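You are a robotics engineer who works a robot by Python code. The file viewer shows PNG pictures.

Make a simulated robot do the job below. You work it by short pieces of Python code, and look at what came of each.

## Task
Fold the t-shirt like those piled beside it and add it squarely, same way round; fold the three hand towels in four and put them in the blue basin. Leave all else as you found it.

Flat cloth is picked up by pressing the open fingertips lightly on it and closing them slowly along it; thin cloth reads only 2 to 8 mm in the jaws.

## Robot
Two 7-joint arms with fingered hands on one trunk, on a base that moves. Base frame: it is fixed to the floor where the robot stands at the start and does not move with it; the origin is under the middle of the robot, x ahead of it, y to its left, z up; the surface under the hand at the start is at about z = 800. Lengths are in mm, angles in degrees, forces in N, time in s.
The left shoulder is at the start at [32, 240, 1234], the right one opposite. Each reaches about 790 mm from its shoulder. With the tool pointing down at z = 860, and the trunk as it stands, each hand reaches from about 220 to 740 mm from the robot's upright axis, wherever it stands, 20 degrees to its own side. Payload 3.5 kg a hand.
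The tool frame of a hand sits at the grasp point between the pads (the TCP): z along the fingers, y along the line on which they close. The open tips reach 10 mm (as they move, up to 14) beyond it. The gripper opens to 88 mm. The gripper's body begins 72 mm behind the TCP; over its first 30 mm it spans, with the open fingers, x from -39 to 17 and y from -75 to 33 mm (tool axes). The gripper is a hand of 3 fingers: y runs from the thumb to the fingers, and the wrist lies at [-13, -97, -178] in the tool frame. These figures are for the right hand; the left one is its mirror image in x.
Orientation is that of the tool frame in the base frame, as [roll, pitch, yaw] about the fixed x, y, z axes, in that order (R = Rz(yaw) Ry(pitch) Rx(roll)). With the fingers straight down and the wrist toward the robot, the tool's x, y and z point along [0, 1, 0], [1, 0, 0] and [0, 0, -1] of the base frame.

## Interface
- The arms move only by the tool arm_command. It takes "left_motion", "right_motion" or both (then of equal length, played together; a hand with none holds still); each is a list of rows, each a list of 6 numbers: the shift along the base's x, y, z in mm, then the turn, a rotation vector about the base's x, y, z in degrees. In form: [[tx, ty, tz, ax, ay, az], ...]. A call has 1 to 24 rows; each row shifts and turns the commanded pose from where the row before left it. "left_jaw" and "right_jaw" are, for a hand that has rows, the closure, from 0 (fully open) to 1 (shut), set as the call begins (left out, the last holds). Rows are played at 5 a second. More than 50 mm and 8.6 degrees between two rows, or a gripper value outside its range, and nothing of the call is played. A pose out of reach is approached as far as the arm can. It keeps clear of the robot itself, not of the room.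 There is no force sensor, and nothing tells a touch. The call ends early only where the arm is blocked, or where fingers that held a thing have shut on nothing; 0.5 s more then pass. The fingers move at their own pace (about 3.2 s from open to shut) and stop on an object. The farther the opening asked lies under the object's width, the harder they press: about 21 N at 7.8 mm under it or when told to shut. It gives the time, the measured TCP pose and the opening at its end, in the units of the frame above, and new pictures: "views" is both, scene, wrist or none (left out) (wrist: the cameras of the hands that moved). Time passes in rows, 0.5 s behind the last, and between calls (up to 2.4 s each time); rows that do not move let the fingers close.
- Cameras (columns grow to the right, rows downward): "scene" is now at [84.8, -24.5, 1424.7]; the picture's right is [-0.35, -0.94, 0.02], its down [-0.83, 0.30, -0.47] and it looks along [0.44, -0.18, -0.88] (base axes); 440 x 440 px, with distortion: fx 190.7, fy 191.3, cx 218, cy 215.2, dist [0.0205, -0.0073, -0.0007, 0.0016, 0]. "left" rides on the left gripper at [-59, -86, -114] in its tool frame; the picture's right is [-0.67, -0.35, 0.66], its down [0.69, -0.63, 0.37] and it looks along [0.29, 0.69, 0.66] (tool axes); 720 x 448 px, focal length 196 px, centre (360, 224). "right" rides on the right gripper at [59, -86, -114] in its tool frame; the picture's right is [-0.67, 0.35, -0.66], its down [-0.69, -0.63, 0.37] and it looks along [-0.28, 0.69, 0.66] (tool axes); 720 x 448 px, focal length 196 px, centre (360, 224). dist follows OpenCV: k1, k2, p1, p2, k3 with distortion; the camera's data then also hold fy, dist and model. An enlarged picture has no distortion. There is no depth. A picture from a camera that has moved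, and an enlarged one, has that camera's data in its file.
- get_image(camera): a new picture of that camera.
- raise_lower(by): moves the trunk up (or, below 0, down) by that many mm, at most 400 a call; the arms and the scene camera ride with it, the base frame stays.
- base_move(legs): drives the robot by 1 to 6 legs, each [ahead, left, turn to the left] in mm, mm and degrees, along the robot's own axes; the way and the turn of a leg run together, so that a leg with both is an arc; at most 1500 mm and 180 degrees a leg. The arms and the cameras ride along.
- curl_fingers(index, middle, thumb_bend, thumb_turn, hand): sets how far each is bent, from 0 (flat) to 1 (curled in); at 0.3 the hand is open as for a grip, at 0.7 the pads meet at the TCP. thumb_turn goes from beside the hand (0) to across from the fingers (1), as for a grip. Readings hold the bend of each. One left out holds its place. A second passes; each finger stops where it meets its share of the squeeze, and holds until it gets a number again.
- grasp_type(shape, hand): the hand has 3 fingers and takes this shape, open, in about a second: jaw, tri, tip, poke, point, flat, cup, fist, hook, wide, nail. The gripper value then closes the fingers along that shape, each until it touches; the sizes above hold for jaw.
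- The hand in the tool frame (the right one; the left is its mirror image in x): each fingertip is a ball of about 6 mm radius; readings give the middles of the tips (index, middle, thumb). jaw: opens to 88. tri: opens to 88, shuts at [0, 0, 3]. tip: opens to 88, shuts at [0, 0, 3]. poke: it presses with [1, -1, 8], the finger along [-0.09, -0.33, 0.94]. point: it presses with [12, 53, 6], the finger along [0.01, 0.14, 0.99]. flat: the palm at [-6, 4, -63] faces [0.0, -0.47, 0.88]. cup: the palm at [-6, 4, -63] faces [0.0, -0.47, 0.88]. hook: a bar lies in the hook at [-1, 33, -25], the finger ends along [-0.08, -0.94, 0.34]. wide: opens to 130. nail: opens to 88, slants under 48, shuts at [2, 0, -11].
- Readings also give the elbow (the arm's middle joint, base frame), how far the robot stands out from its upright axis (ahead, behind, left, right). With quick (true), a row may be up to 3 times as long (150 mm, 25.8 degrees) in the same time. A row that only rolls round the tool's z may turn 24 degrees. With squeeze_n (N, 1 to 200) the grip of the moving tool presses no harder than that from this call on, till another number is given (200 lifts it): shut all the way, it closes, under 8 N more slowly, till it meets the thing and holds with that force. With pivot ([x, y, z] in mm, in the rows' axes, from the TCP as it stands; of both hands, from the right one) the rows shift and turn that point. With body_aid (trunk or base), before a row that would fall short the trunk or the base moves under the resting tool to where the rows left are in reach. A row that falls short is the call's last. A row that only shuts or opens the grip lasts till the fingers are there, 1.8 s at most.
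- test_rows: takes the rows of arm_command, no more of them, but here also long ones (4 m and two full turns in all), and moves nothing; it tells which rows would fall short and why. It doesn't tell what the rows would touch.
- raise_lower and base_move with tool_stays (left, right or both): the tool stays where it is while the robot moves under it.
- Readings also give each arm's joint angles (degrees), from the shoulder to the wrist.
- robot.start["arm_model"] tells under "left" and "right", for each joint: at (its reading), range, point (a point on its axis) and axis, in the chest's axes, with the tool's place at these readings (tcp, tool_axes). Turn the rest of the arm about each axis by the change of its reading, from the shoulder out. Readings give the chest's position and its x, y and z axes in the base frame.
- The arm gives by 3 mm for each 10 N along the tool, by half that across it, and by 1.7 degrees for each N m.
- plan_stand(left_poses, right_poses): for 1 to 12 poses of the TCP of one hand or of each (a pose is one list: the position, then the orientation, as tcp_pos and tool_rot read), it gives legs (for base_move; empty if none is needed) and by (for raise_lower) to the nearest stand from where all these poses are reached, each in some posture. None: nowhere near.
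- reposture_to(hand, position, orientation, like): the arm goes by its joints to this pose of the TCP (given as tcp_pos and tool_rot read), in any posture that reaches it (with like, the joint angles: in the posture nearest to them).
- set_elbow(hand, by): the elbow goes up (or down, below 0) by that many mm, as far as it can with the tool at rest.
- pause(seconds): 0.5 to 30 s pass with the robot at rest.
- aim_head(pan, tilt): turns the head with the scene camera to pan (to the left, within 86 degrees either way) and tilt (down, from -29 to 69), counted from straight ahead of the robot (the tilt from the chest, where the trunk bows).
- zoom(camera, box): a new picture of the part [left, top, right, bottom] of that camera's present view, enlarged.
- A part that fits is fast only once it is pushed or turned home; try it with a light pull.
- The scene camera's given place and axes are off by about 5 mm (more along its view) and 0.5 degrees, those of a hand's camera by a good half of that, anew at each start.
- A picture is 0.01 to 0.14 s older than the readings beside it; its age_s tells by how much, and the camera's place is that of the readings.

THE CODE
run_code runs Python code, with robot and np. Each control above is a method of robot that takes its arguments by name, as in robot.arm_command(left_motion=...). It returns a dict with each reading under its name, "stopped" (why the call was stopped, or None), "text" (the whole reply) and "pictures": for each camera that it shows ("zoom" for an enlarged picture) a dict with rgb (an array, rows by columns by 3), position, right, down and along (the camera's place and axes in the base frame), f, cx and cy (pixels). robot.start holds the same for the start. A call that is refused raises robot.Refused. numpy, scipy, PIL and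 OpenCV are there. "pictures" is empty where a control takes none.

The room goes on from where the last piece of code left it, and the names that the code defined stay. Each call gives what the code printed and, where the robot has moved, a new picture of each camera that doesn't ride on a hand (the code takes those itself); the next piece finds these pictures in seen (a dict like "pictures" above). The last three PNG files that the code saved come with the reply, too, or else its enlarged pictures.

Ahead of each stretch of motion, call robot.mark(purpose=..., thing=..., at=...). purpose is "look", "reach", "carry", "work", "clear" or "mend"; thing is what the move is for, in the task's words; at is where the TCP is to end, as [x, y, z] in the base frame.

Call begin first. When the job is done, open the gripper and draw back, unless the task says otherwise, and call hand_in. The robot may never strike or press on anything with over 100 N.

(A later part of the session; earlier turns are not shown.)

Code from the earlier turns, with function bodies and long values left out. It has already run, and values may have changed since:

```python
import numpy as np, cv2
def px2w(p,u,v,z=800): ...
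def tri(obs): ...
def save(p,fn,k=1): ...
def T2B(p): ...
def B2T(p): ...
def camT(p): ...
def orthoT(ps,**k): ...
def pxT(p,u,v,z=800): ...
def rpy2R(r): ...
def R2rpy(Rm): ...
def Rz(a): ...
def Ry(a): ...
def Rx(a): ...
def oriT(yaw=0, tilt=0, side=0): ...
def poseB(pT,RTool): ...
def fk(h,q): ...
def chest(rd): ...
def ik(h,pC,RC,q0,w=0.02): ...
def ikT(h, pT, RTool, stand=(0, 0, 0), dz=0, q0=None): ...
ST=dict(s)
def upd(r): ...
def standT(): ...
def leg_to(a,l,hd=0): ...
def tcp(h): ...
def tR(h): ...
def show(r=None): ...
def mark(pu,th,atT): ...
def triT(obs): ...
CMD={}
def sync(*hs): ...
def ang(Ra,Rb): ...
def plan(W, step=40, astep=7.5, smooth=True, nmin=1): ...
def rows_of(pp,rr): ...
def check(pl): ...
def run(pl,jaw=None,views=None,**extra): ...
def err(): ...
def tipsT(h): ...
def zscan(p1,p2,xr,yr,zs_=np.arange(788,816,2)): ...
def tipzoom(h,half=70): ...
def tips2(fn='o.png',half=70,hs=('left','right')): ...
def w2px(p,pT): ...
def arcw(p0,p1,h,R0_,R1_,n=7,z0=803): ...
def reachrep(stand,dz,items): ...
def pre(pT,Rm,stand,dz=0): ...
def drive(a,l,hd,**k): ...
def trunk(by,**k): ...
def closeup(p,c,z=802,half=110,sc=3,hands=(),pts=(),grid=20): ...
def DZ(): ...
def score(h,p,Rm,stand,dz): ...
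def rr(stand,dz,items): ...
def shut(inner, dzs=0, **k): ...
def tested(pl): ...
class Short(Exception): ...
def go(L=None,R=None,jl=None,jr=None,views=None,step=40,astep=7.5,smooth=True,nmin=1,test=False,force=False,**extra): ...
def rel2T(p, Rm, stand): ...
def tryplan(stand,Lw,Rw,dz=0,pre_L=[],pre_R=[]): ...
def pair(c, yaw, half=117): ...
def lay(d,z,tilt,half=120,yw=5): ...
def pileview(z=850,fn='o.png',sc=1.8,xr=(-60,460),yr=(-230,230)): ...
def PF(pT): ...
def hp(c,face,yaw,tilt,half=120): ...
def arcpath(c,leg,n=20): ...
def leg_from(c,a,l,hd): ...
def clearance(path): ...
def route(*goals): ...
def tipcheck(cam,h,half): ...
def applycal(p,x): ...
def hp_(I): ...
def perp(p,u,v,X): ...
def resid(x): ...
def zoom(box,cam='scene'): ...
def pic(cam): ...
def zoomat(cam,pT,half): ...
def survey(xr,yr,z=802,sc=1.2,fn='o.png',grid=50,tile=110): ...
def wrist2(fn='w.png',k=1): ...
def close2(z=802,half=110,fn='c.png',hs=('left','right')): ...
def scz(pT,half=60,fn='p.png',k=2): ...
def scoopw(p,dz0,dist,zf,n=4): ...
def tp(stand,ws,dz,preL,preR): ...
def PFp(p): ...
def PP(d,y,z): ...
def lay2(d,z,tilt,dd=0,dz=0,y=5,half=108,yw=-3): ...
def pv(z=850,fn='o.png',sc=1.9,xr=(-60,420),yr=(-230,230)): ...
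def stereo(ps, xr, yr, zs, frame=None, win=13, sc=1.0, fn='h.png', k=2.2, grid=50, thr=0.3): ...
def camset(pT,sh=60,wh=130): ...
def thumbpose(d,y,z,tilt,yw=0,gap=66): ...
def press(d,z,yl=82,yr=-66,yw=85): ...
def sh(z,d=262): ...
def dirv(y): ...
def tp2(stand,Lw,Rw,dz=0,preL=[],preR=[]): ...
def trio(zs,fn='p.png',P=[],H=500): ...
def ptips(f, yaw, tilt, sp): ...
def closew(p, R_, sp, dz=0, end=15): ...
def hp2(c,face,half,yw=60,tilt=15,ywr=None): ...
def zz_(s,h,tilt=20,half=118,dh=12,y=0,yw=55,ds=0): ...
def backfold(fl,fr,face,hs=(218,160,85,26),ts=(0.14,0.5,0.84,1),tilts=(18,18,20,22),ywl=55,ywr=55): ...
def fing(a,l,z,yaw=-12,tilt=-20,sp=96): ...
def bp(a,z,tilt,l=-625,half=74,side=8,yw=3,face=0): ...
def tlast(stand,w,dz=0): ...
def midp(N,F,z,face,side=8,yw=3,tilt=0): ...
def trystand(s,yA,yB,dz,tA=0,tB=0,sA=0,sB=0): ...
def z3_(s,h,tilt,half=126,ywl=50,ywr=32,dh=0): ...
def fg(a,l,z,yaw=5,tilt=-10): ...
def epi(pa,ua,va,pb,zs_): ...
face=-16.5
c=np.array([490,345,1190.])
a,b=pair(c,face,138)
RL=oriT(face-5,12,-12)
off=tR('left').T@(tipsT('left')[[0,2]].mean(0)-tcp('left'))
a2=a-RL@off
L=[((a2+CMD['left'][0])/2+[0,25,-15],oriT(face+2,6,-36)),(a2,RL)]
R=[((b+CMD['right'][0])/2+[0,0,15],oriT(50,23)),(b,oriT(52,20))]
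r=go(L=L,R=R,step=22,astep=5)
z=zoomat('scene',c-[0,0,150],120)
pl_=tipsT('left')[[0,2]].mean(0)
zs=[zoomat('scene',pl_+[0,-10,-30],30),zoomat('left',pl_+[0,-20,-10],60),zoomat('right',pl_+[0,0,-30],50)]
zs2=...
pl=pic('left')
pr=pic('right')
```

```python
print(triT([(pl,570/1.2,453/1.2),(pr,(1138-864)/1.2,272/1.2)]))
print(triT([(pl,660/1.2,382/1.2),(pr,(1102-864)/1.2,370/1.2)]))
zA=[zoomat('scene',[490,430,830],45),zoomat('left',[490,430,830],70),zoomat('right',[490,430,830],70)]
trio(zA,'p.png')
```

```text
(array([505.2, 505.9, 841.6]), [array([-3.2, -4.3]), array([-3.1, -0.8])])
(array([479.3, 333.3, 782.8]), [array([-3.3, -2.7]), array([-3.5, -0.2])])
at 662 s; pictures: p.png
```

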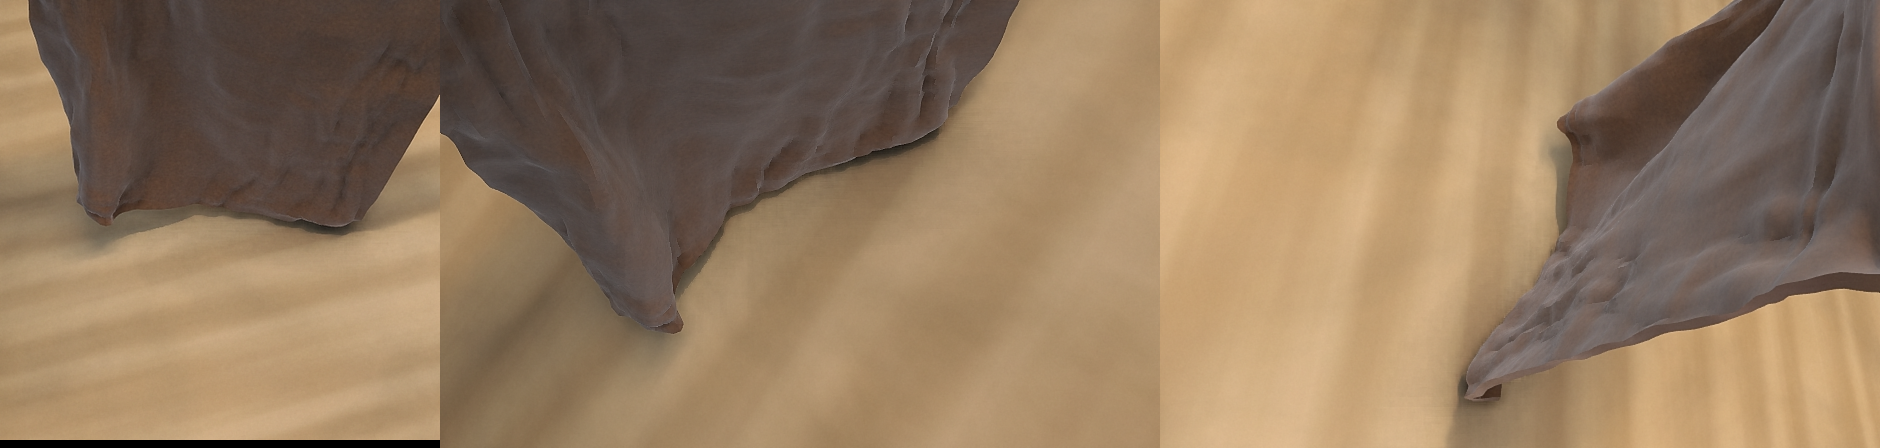

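```python
def LP(p,yaw,tilt,side=-8):
    R_=oriT(yaw,tilt,side);return np.array(p,float)+[0,0,800]-R_@off,R_
def RPs(p,yaw,tilt): return np.array(p,float)+[0,0,800],oriT(yaw,tilt)
Ls=[LP((430,480,385),-22,5),LP((385,478,310),-22,0),LP((365,474,245),-18,0),LP((430,470,190),-8,12),LP((535,465,105),2,35)]
Rs=[RPs((395,220,440),54,18),RPs((365,215,370),56,15),RPs((360,210,305),58,15),RPs((455,203,225),60,18),RPs((585,196,110),66,22)]
for l_,r_ in zip(Ls,Rs): print(np.linalg.norm(l_[0]+l_[1]@off-r_[0]).round())
go(L=Ls,R=Rs,test=True,step=28);
```

```text
268.0
270.0
271.0
270.0
274.0
rows 20 left hand would fall short: row 6, 7, 8, 9, 10 (row 6: joint 4 at its end (1 is at the shoulder); short by 30.0 mm and 1.0 degrees; another posture of the arm reaches the last pose; with body_aid the robot looks for a place from which the rows are in reach)
right hand would fall short: row 20 (row 20: the arm is stretched; short by 25.0 mm and 1.0 degrees; the last pose is in reach with the trunk moved by -150.0 mm; with body_aid the robot looks for a place from which the rows are in reach)
left
at 662 s; pictures: scene
```

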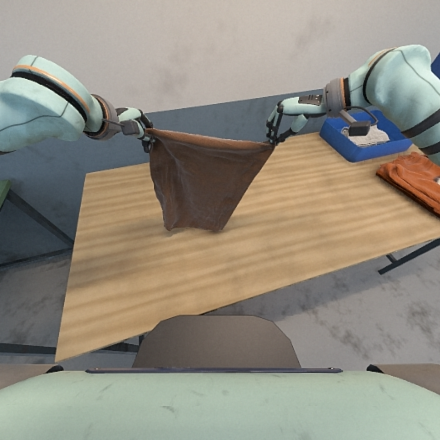

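```python
Ls=[LP((450,520,385),-25,0),LP((415,530,315),-25,-12),LP((392,532,245),-22,-12),LP((440,534,185),-12,5),LP((528,536,100),-3,32),LP((522,538,45),-3,40)]
Rs=[RPs((400,262,440),54,18),RPs((362,270,370),56,15),RPs((350,272,305),56,15),RPs((440,266,220),56,18),RPs((540,264,110),56,22),RPs((548,265,45),56,22)]
for l_,r_ in zip(Ls,Rs): print(np.linalg.norm(l_[0]+l_[1]@off-r_[0]).round())
go(L=Ls,R=Rs,test=True,step=28);
```

```text
268.0
271.0
270.0
270.0
272.0
274.0
rows 21 left hand would fall short: row 10 (row 10: joint 4, 6 at its end (1 is at the shoulder); short by 9.0 mm and 3.0 degrees; another posture of the arm reaches the last pose; with body_aid the robot looks for a place from which the rows are in reach)
left
at 662 s; pictures: scene
```

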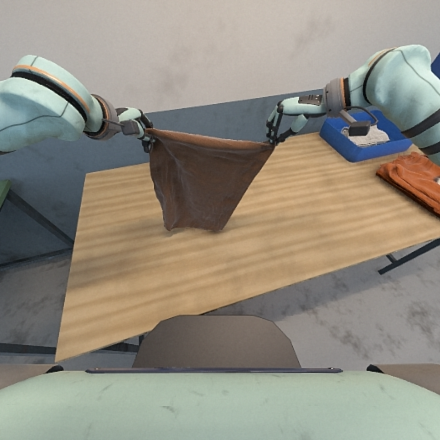

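```python
Ls=[LP((455,520,385),-25,0),LP((422,530,315),-28,-8),LP((404,532,245),-28,-6),LP((450,534,180),-14,8),LP((532,536,100),-3,32)]
Rs=[RPs((402,262,440),54,18),RPs((365,270,370),56,15),RPs((352,272,305),56,15),RPs((442,266,220),56,18),RPs((540,265,112),56,22)]
for l_,r_ in zip(Ls,Rs): print(np.linalg.norm(l_[0]+l_[1]@off-r_[0]).round())
mark('mend','brown hand towel',Ls[-1][0])
r=go(L=Ls,R=Rs,step=24,astep=6)
print(ST['left_finger_gap'],ST['right_finger_gap'],r['stopped'])
z=zoomat('scene',[500,400,850],75);save(z,'s.png',2)
wrist2('w.png',1.2);
```

```text
269.0
272.0
272.0
271.0
271.0
Traceback (most recent call last):
  File "code244", line 5, in <module>
    r=go(L=Ls,R=Rs,step=24,astep=6)
  File "code43", line 18, in go
    if not ok and not force: raise Short(t)
                             ^^^^^^^^^^^^^^
Short: left hand would fall short: row 12 (row 12: joint 4, 6 at its end (1 is at the shoulder); short by 14.0 mm and 4.0 degrees; another posture of the arm reaches the last pose; with body_aid the robot looks for a place from which the rows are in reach)
left fingertips at the last pose, as now bent (base frame): [[697.0, 304.0, 902.0], [670.0, 329.0, 884.0], [682.0, 310.0, 903.0]]
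right fingertips at the last pose, as now bent (base frame): [[594.0, 56.0, 911.0], [604.0, 51.0, 911.0], [592.0, 46.0, 907.0]]
at 662 s; pictures: scene
```

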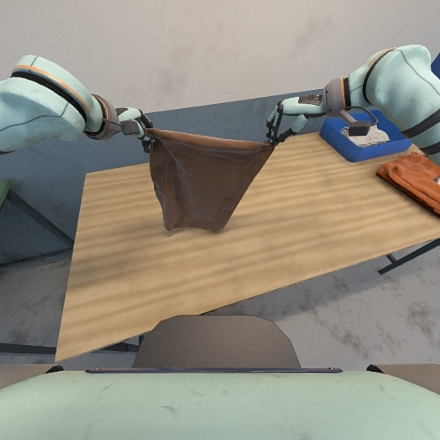

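```python
print(ST['left_joints'] if 'left_joints' in ST else [k for k in ST])
for yw,tl,sd in [(-25,-15,-8),(-15,-15,-8),(-35,-10,-8),(-25,-10,-25),(-15,-10,-25),(-45,0,-8),(-25,-15,5),(-10,-10,0)]:
    Ls=[LP((455,520,385),(-22+yw)/2,(12+tl)/2-2,(sd-12)/2),LP((422,530,315),yw,tl,sd),LP((404,532,245),yw,tl,sd),LP((455,534,175),(yw-3)/2,tl+14,(sd-8)/2),LP((532,536,100),-3,32)]
    pl=plan({'left':Ls,'right':Rs},24,6);ok,t=tested(pl);print(yw,tl,sd,'OK' if ok else t[:150])
```

```text
['stopped', 'text', 't', 'left_tcp_pos', 'left_tool_rot', 'left_finger_gap', 'left_shape', 'left_bend', 'left_fingertips', 'left_joint angles', 'left_elbow', 'right_tcp_pos', 'right_tool_rot', 'right_finger_gap', 'right_shape', 'right_bend', 'right_fingertips', 'right_joint angles', 'right_elbow', 'trunk travel left (down, up)', 'robot x, y, heading', 'stands out', 'chest position', 'chest axes', 'head pan, tilt', 'pictures', 'arm_model', "left joints allow a turn about the tool's z of", "right joints allow a turn about the tool's z of", 'left hand out of reach, approached as far as the arm can', 'right hand out of reach, approached as far as the arm can', 'cut short']
-25 -15 -8 OK
-15 -15 -8 OK
-35 -10 -8 OK
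-25 -10 -25 OK
-15 -10 -25 OK
-45 0 -8 OK
-25 -15 5 OK
-10 -10 0 OK
at 662 s; pictures: scene
```

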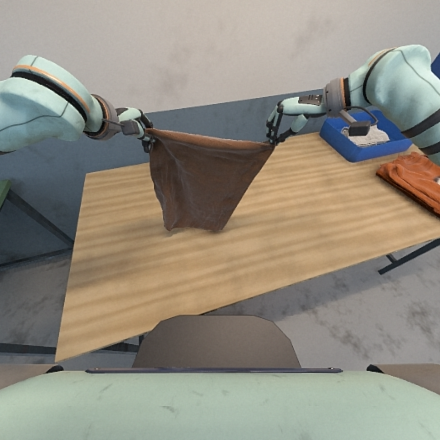

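```python
yw,tl,sd=-20,-13,-10
Ls=[LP((455,520,385),(-22+yw)/2,(12+tl)/2-2,(sd-12)/2),LP((422,530,315),yw,tl,sd),LP((404,532,245),yw,tl,sd),LP((455,534,175),(yw-3)/2,tl+14,(sd-8)/2),LP((532,536,100),-3,32)]
mark('mend','brown hand towel',Ls[-1][0])
r=go(L=Ls,R=Rs,step=24,astep=6)
print(ST['left_finger_gap'],ST['right_finger_gap'],r['stopped'])
z=zoomat('scene',[500,400,850],75);save(z,'s.png',2)
wrist2('w.png',1.2);
```

```text
6.7 0.0 None
at 667 s; pictures: scene, s.png, w.png
```

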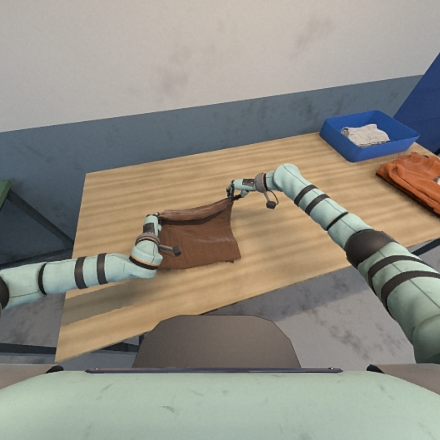

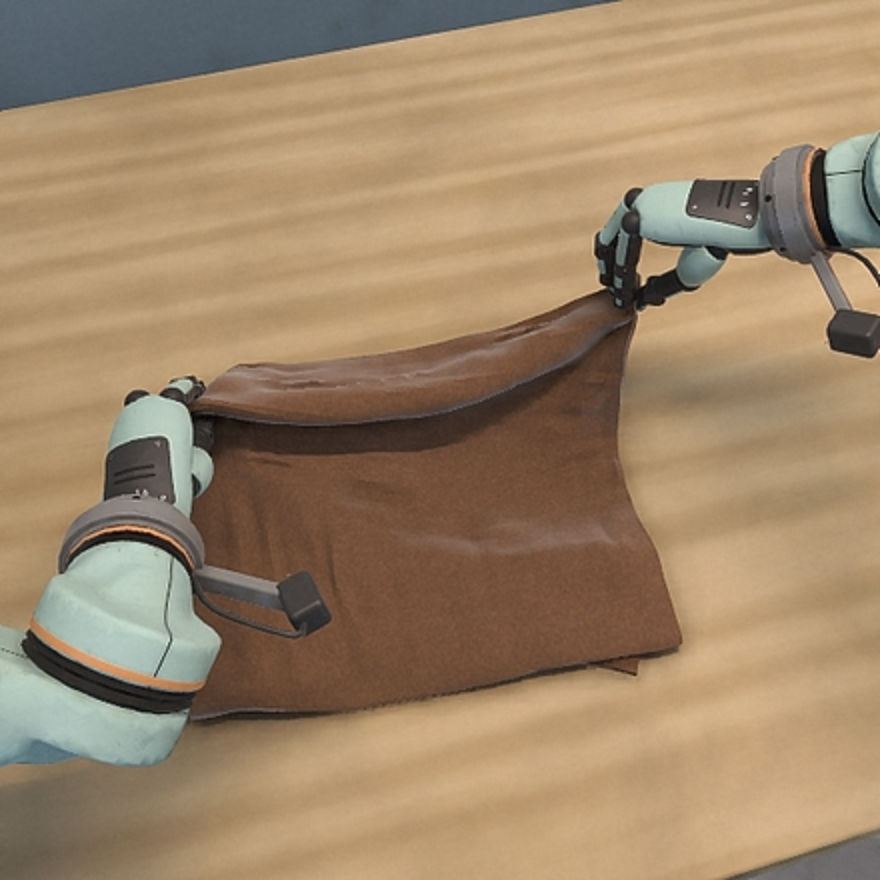

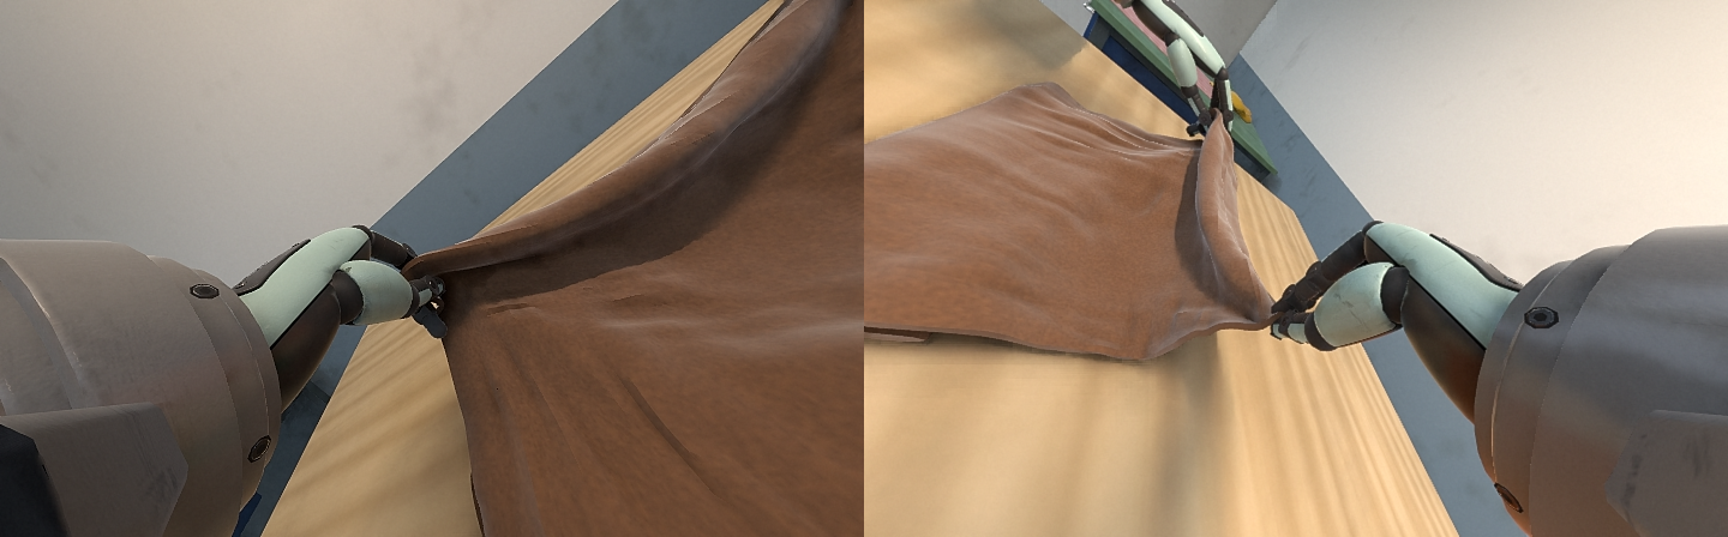

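```python
pl_=tipsT('left')[[0,2]].mean(0);print(pl_,tipsT('left'),tcp('right'))
zs=[zoomat('scene',pl_+[20,-30,-10],28),zoomat('left',pl_+[10,-30,0],70),zoomat('right',pl_+[20,-30,-30],55)]
trio(zs,'p.png')
```

```text
[531.76463541 536.23776275 901.9847064 ] [[539.7335752  535.92617501 901.44257006]
 [505.90242449 549.72747286 883.70032051]
 [523.79569563 536.5493505  902.52684273]] [538.47201828 265.38495723 913.4       ]
at 667 s; pictures: p.png
```

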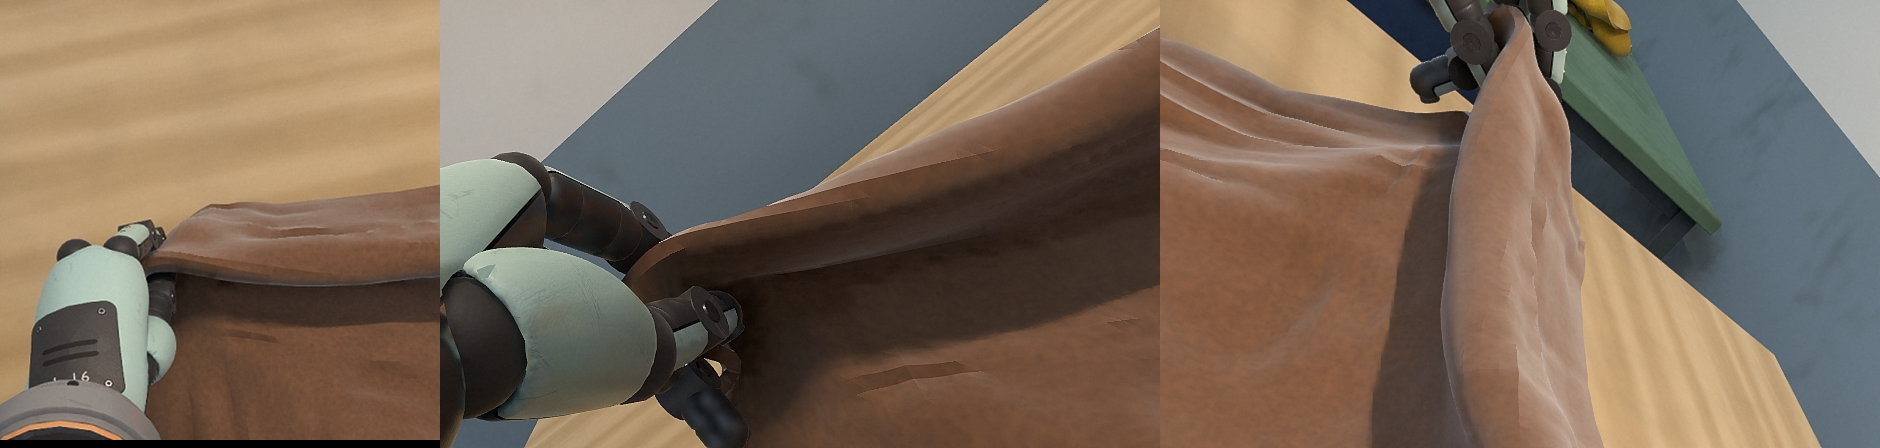

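```python
Ls=[LP((560,536,72),-3,44),LP((548,536,52),-3,48),LP((522,536,40),-3,48)]
Rs=[RPs((552,267,85),56,22),RPs((548,267,62),56,22),RPs((535,267,45),56,22)]
for l_ in Ls: print((np.array(ST['left_fingertips'])@l_[1].T+l_[0]).round())
mark('mend','brown hand towel',Ls[-1][0])
r=go(L=Ls,R=Rs,step=14,astep=6)
print(ST['left_finger_gap'],ST['right_finger_gap'],r['stopped'])
pl_=tipsT('left')[[0,2]].mean(0)
zs=[zoomat('scene',pl_+[20,-50,-10],35),zoomat('left',pl_+[10,-30,0],90),zoomat('right',pl_+[20,-30,-10],55)]
trio(zs,'p.png')
```

```text
[[568. 535. 875.]
 [539. 548. 850.]
 [552. 536. 872.]]
[[556. 535. 855.]
 [528. 548. 829.]
 [540. 536. 852.]]
[[530. 535. 843.]
 [502. 548. 817.]
 [514. 536. 840.]]
6.7 0.0 None
at 669 s; pictures: scene, p.png
```

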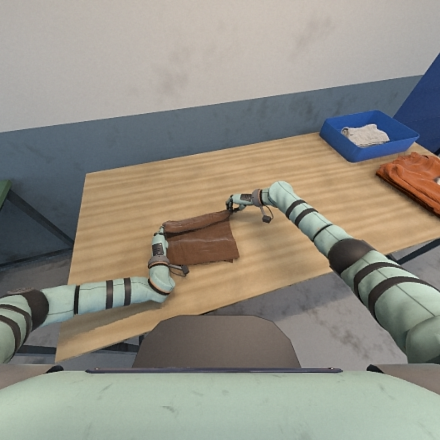

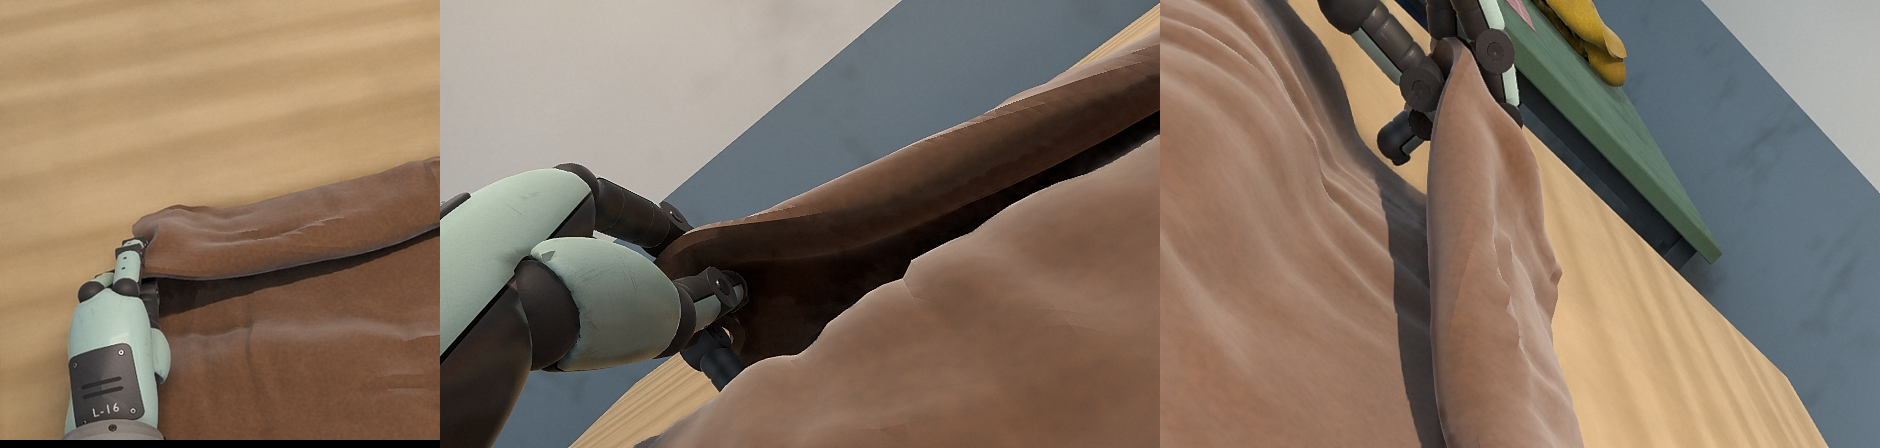

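```python
z=zoomat('scene',[555,510,820],18);save(z,'s.png',2)
print(pxT(z,220,220,820))
survey((280,680),(200,640),z=815,sc=1.8);
```

```text
[558.59078744 511.13809359 820.        ]
at 669 s; pictures: s.png, o.png
```

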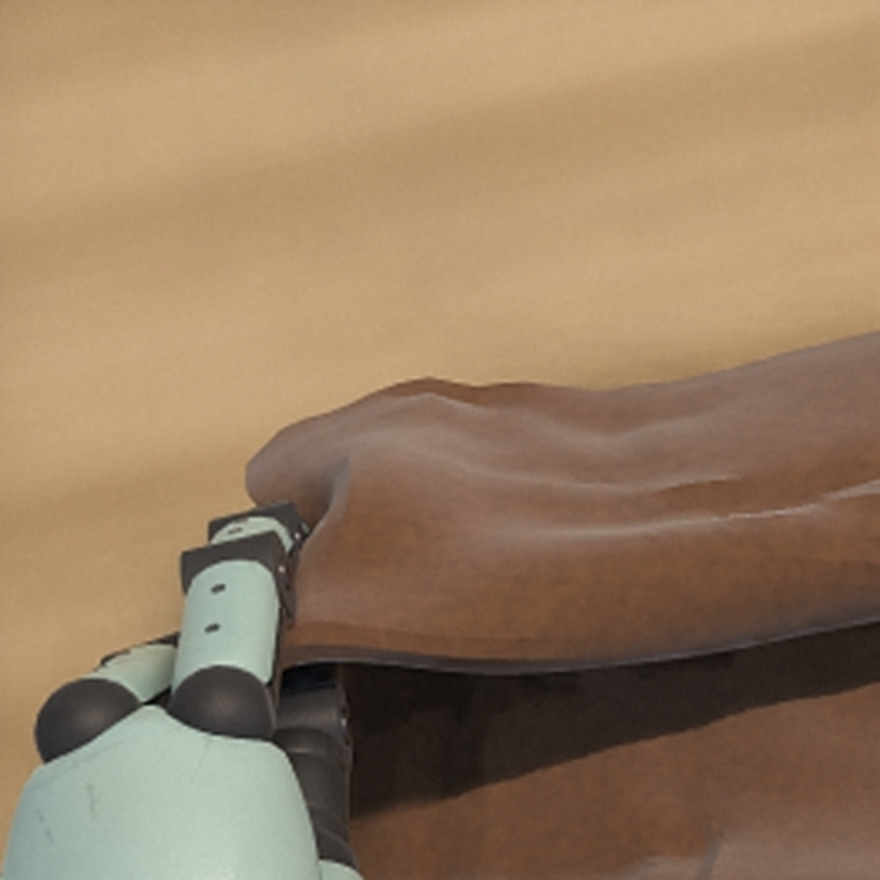

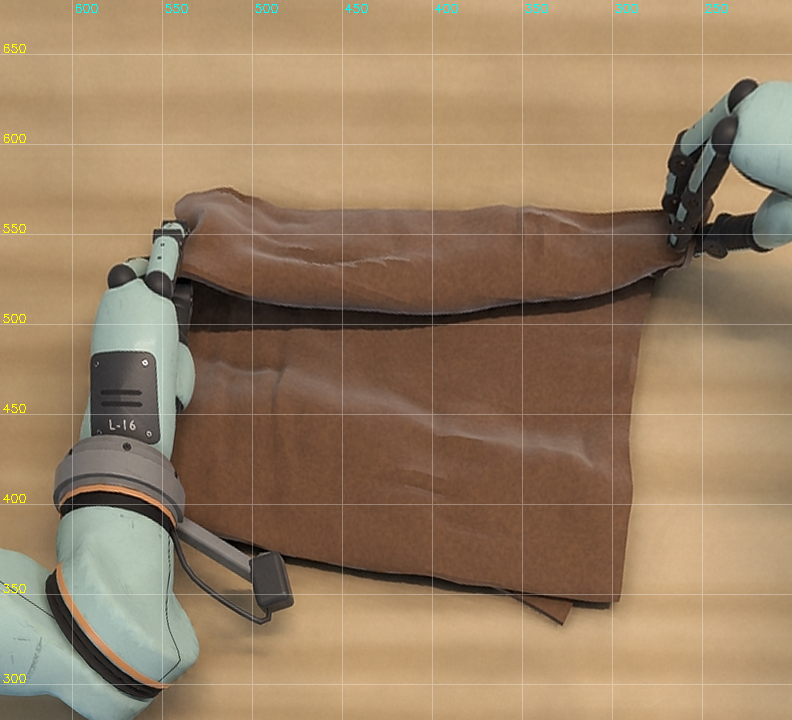

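```python
Ls=[LP((500,537,36),-3,44),LP((478,538,35),-3,42)]
Rs=[RPs((525,268,38),56,22),RPs((512,269,34),56,22)]
for l_ in Ls: print((np.array(ST['left_fingertips'])@l_[1].T+l_[0]).round())
mark('mend','brown hand towel',Ls[-1][0])
r=go(L=Ls,R=Rs,step=10,astep=6)
print(ST['left_finger_gap'],ST['right_finger_gap'],r['stopped'])
z=zoomat('scene',[520,510,820],18);save(z,'s.png',2)
survey((280,680),(200,640),z=810,sc=1.8);
```

```text
[[508. 536. 839.]
 [479. 549. 814.]
 [492. 537. 836.]]
[[486. 537. 837.]
 [456. 550. 814.]
 [470. 538. 836.]]
6.7 0.0 None
at 670 s; pictures: scene, s.png, o.png
```

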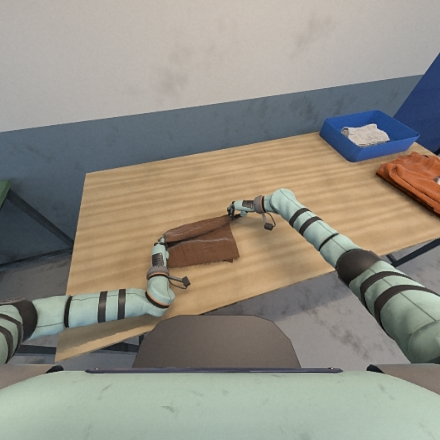

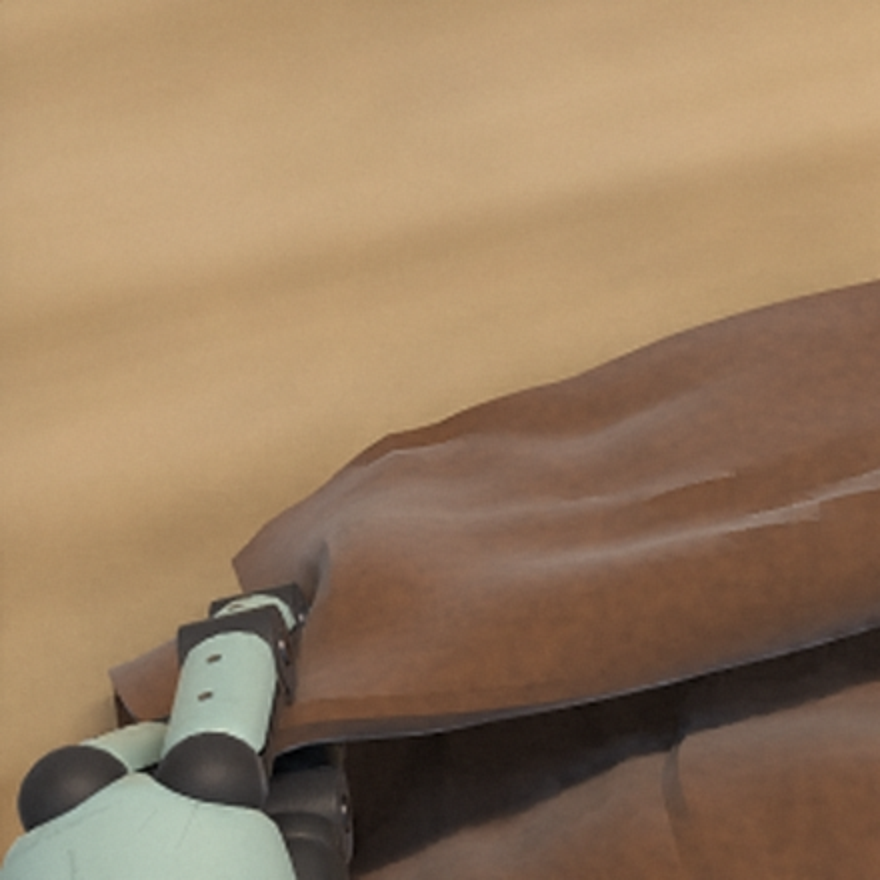

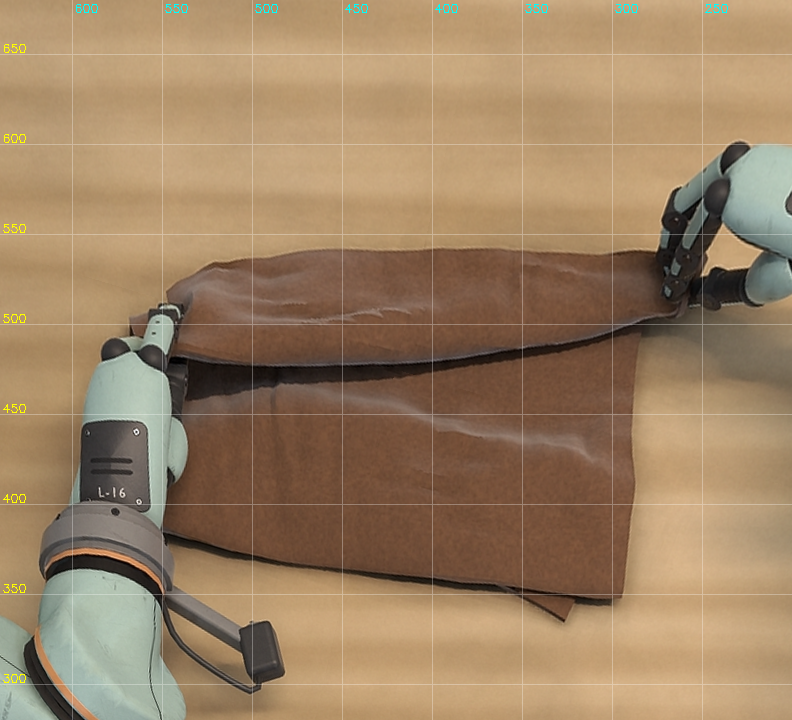

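```python
Ls=[LP((525,537,52),-3,48),LP((585,536,44),-5,48)]
Rs=[RPs((528,268,42),56,22),RPs((547,268,34),56,22)]
mark('mend','brown hand towel',Ls[-1][0])
r=go(L=Ls,R=Rs,step=20,astep=6)
print(ST['left_finger_gap'],ST['right_finger_gap'],r['stopped'])
z=zoomat('scene',[600,510,820],22);save(z,'s.png',2)
survey((280,680),(200,640),z=810,sc=1.8);
```

```text
6.7 0.0 None
at 672 s; pictures: scene, s.png, o.png
```

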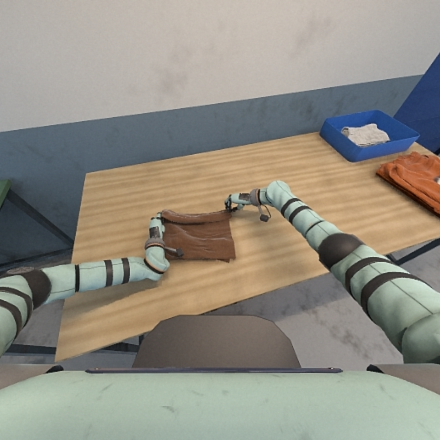

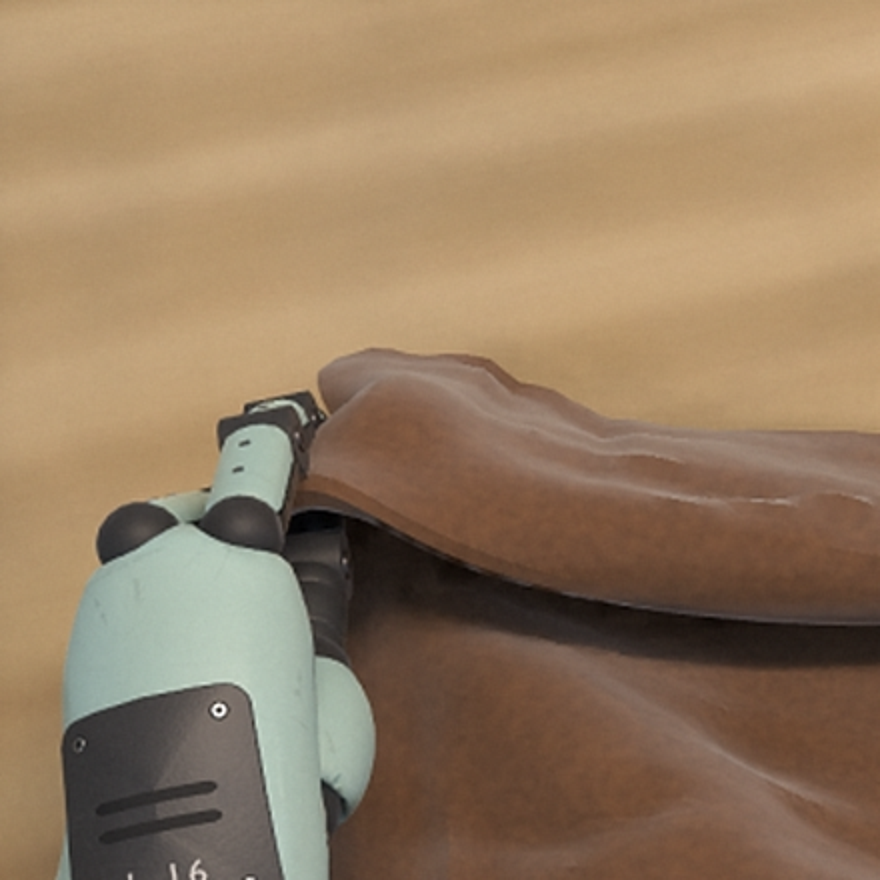

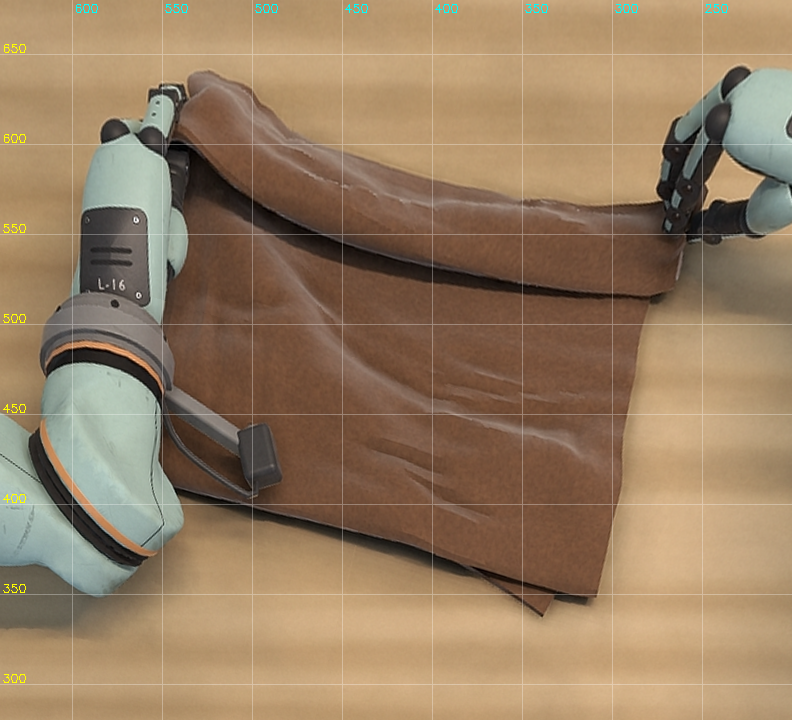

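```python
print(ST['t'],tcp('left'),tcp('right'),ST['left_finger_gap'],ST['right_finger_gap'],standT())
print(tipsT('left'),CMD['left'][0],CMD['right'][0])
pl_=tipsT('left')[[0,2]].mean(0)
zs=[zoomat('scene',pl_+[20,-50,-10],35),zoomat('left',pl_+[10,-30,0],90),zoomat('right',pl_+[20,-30,-10],55)]
trio(zs,'p.png')
```

```text
672.0 [568.61588843 539.96849114 828.6       ] [544.88414505 267.65753955 835.4       ] 6.7 0.0 [  8.07631632 486.3338186  -16.5       ]
[[591.99288382 535.33947026 848.87506479]
 [564.22397703 548.45819483 822.29317469]
 [576.36022641 535.83259024 845.56495072]] [569.69125594 539.94470894 826.90039104] [547. 268. 834.]
at 672 s; pictures: p.png
```

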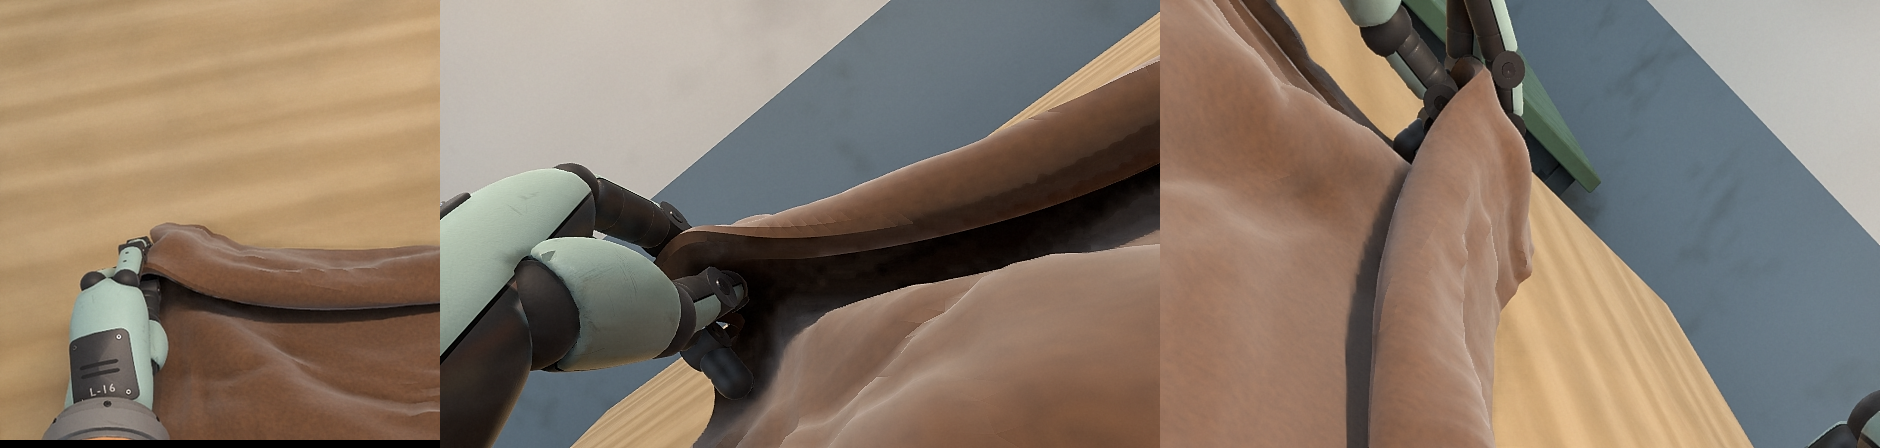

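```python
w1=LP((580,536,35),-5,46);w2=LP((564,537,34),-5,44)
mark('mend','brown hand towel',w2[0])
r=go(L=[w1,w2],step=9)
p,R_=CMD['left']
w3=(p+[6,3,14],oriT(-5,38,-8));w4=(p+[14,40,26],oriT(-8,30,-8));w5=(p+[30,60,70],oriT(-15,18,-4))
mark('clear','brown hand towel',w5[0])
r=go(L=[w3,w4,w5],jl=0.35,step=[4,18,25],astep=6)
print(ST['left_finger_gap'],ST['right_finger_gap'],r['stopped'],tipsT('left'))
z=zoomat('scene',[590,510,810],25);zl=zoomat('left',[590,510,810],110);zr=zoomat('right',[590,510,810],55)
trio([z,zl,zr],'p.png')
survey((280,680),(200,640),z=808,sc=1.8);
```

```text
57.7 0.0 None [[608.61771168 589.10372693 897.18988693]
 [612.36192329 601.90487572 897.22821563]
 [543.31950252 609.37407717 876.48851544]]
at 675 s; pictures: scene, p.png, o.png
```

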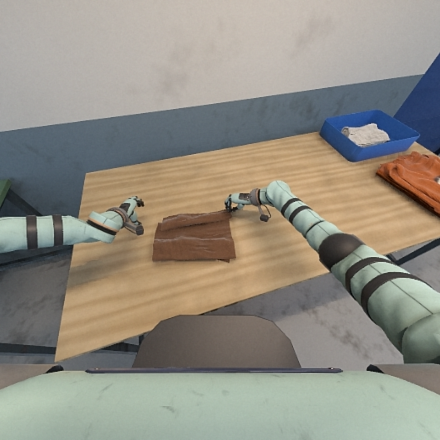

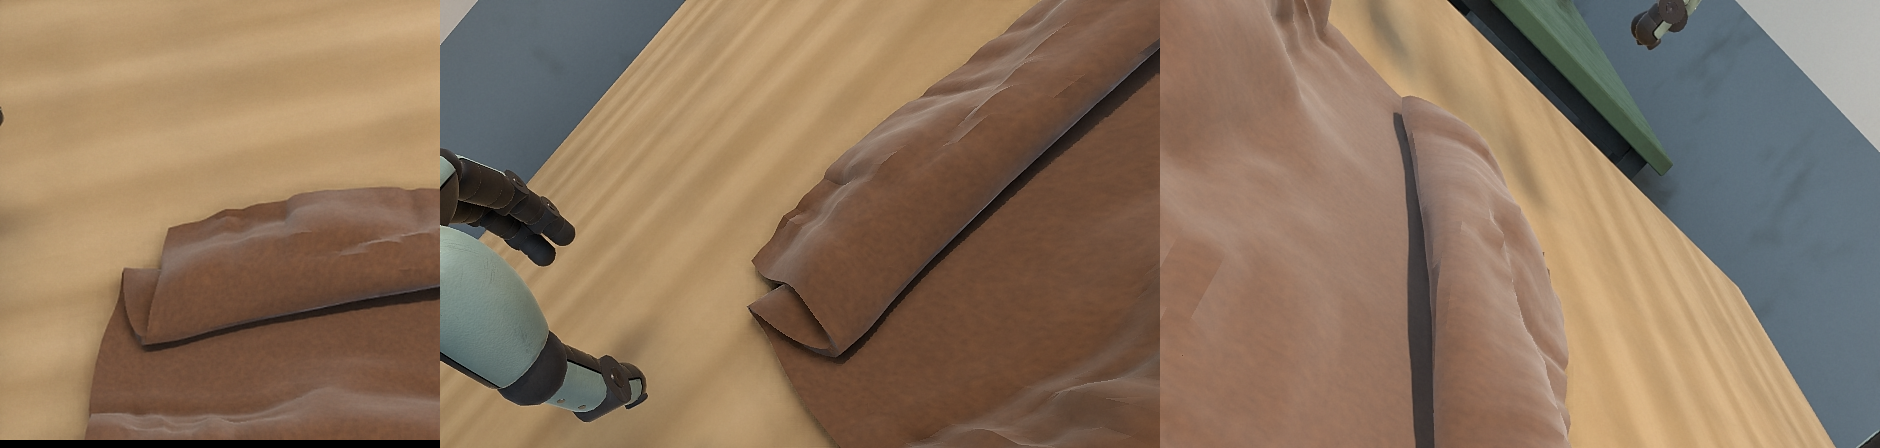

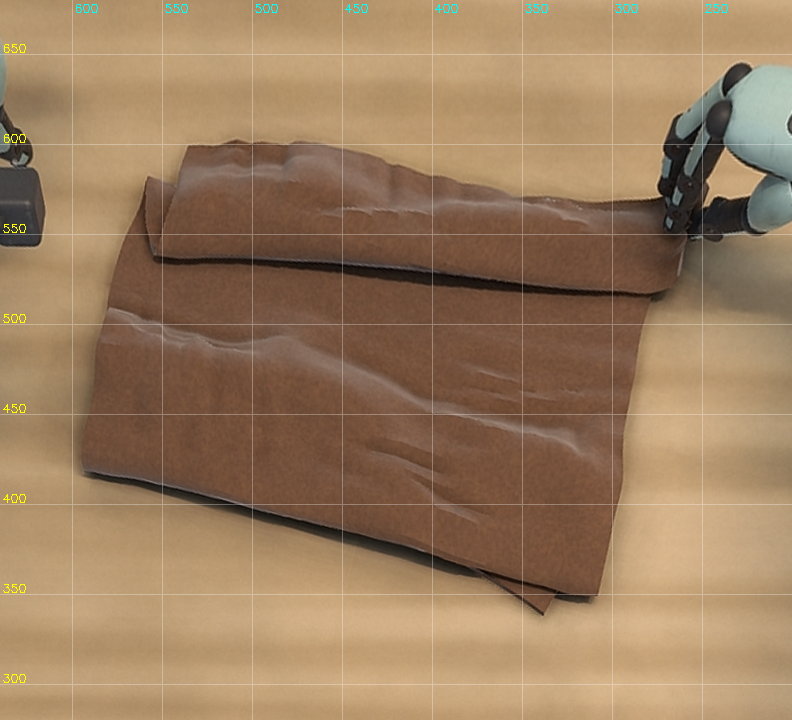

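```python
print(triT([(z,168,228),(zl,752-440,260)]))
print(triT([(z,123,268),(zl,749-440,308)]))
print(triT([(z,145,345),(zl,836-440,356)]))
print(pxT(z,168,228,803),pxT(zl,752-440,260,803))
Z,C=stereo([[pic('scene'),z],[pic('left'),zl]],(500,640),(440,590),np.arange(798,840,2),win=11,sc=2,k=2.4,grid=20,fn='h.png')
print(ST['left_fingertips'])
```

```text
(array([601.3, 536. , 805.9]), [array([-0.5, -1.1]), array([1.1, 0.5])])
(array([582.5, 558.2, 807.8]), [array([-0.1, -0.3]), array([0.3, 0.2])])
(array([542.8, 554. , 801.6]), [array([ 0.3, -1.5]), array([1.2, 1.7])])
[602.82712766 536.23196602 803.        ] [604.54593885 535.26021868 803.        ]
[[-4.5, 34.8, 3.4], [8.8, 35.4, 2.6], [-0.3, -36.5, 2.0]]
at 675 s; pictures: h.png
```

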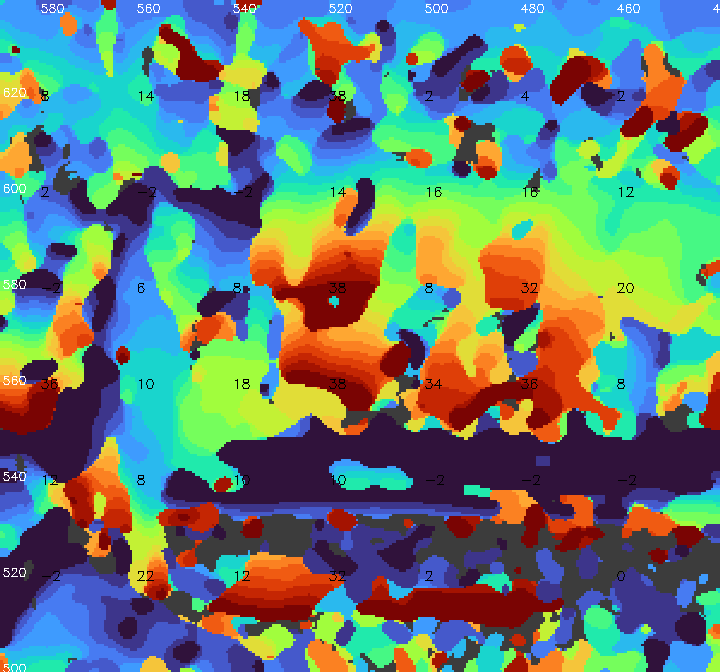

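```python
def thp(t,yaw,tilt,yth=-33,side=0):
    R_=oriT(yaw,tilt,side);return np.array(t,float)-R_@np.array([0,yth,2.0]),R_
W1=[thp((588,545,858),-12,14),thp((594,517,826),-10,12),thp((593,516,808.3),-10,12)]
W2=[thp((645,503,808.3),-10,10)]
go(L=W1+W2,test=True);
mark('mend','brown hand towel',W2[-1][0])
r=go(L=W1,jl=0.4,step=[30,25,9])
print(tipsT('left'),ST['left_fingertips'])
z=zoomat('scene',[600,510,810],25);zl=zoomat('left',[600,510,810],110)
trio([z,zl],'p.png')
```

```text
rows 5 OK
[[653.96194945 499.39539383 823.42443373]
 [655.54478767 513.64080115 823.04628881]
 [592.61351981 516.42911995 809.48196782]] [[-5.5, 32.5, 2.7], [8.8, 31.5, 3.0], [0.5, -32.4, 3.1]]
at 677 s; pictures: scene, p.png
```

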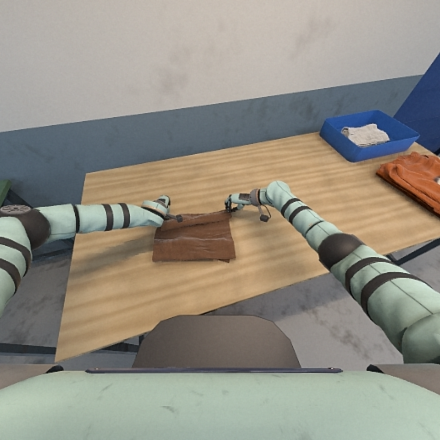

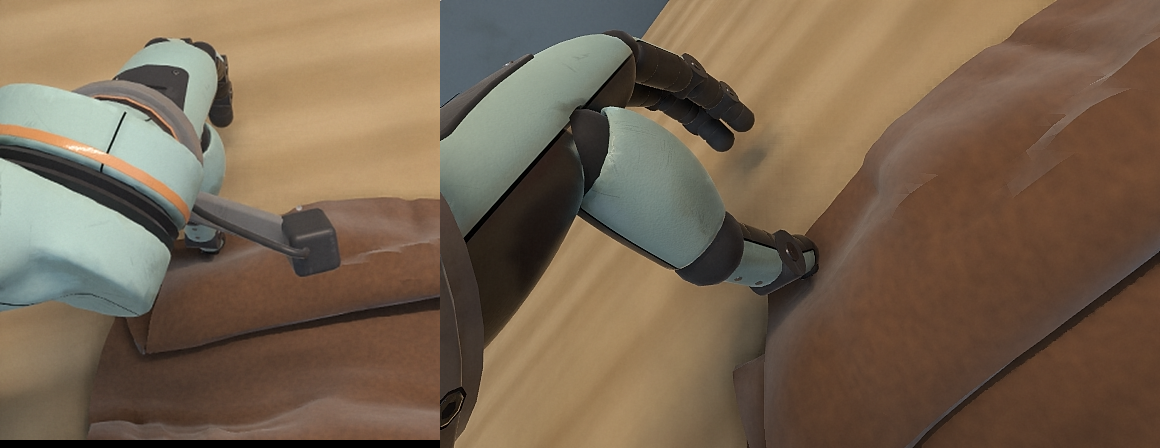

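```python
W2=[thp((596,515.5,806.8),-10,12),thp((646,503,806.8),-10,11)]
r=go(L=W2,step=[3,9])
print(tipsT('left'),ST['left_fingertips'],r['stopped'])
z=zoomat('scene',[620,500,810],28);zl=zoomat('left',[630,500,810],130);zr=zoomat('right',[630,500,810],55)
trio([z,zl,zr],'p.png')
```

```text
[[707.01943809 486.4730519  821.49565008]
 [708.58935302 500.71918087 821.09169897]
 [644.83775269 502.78179631 809.43112125]] [[-5.5, 32.5, 2.7], [8.8, 31.5, 3.0], [-0.3, -32.7, 2.8]] None
at 679 s; pictures: scene, p.png
```

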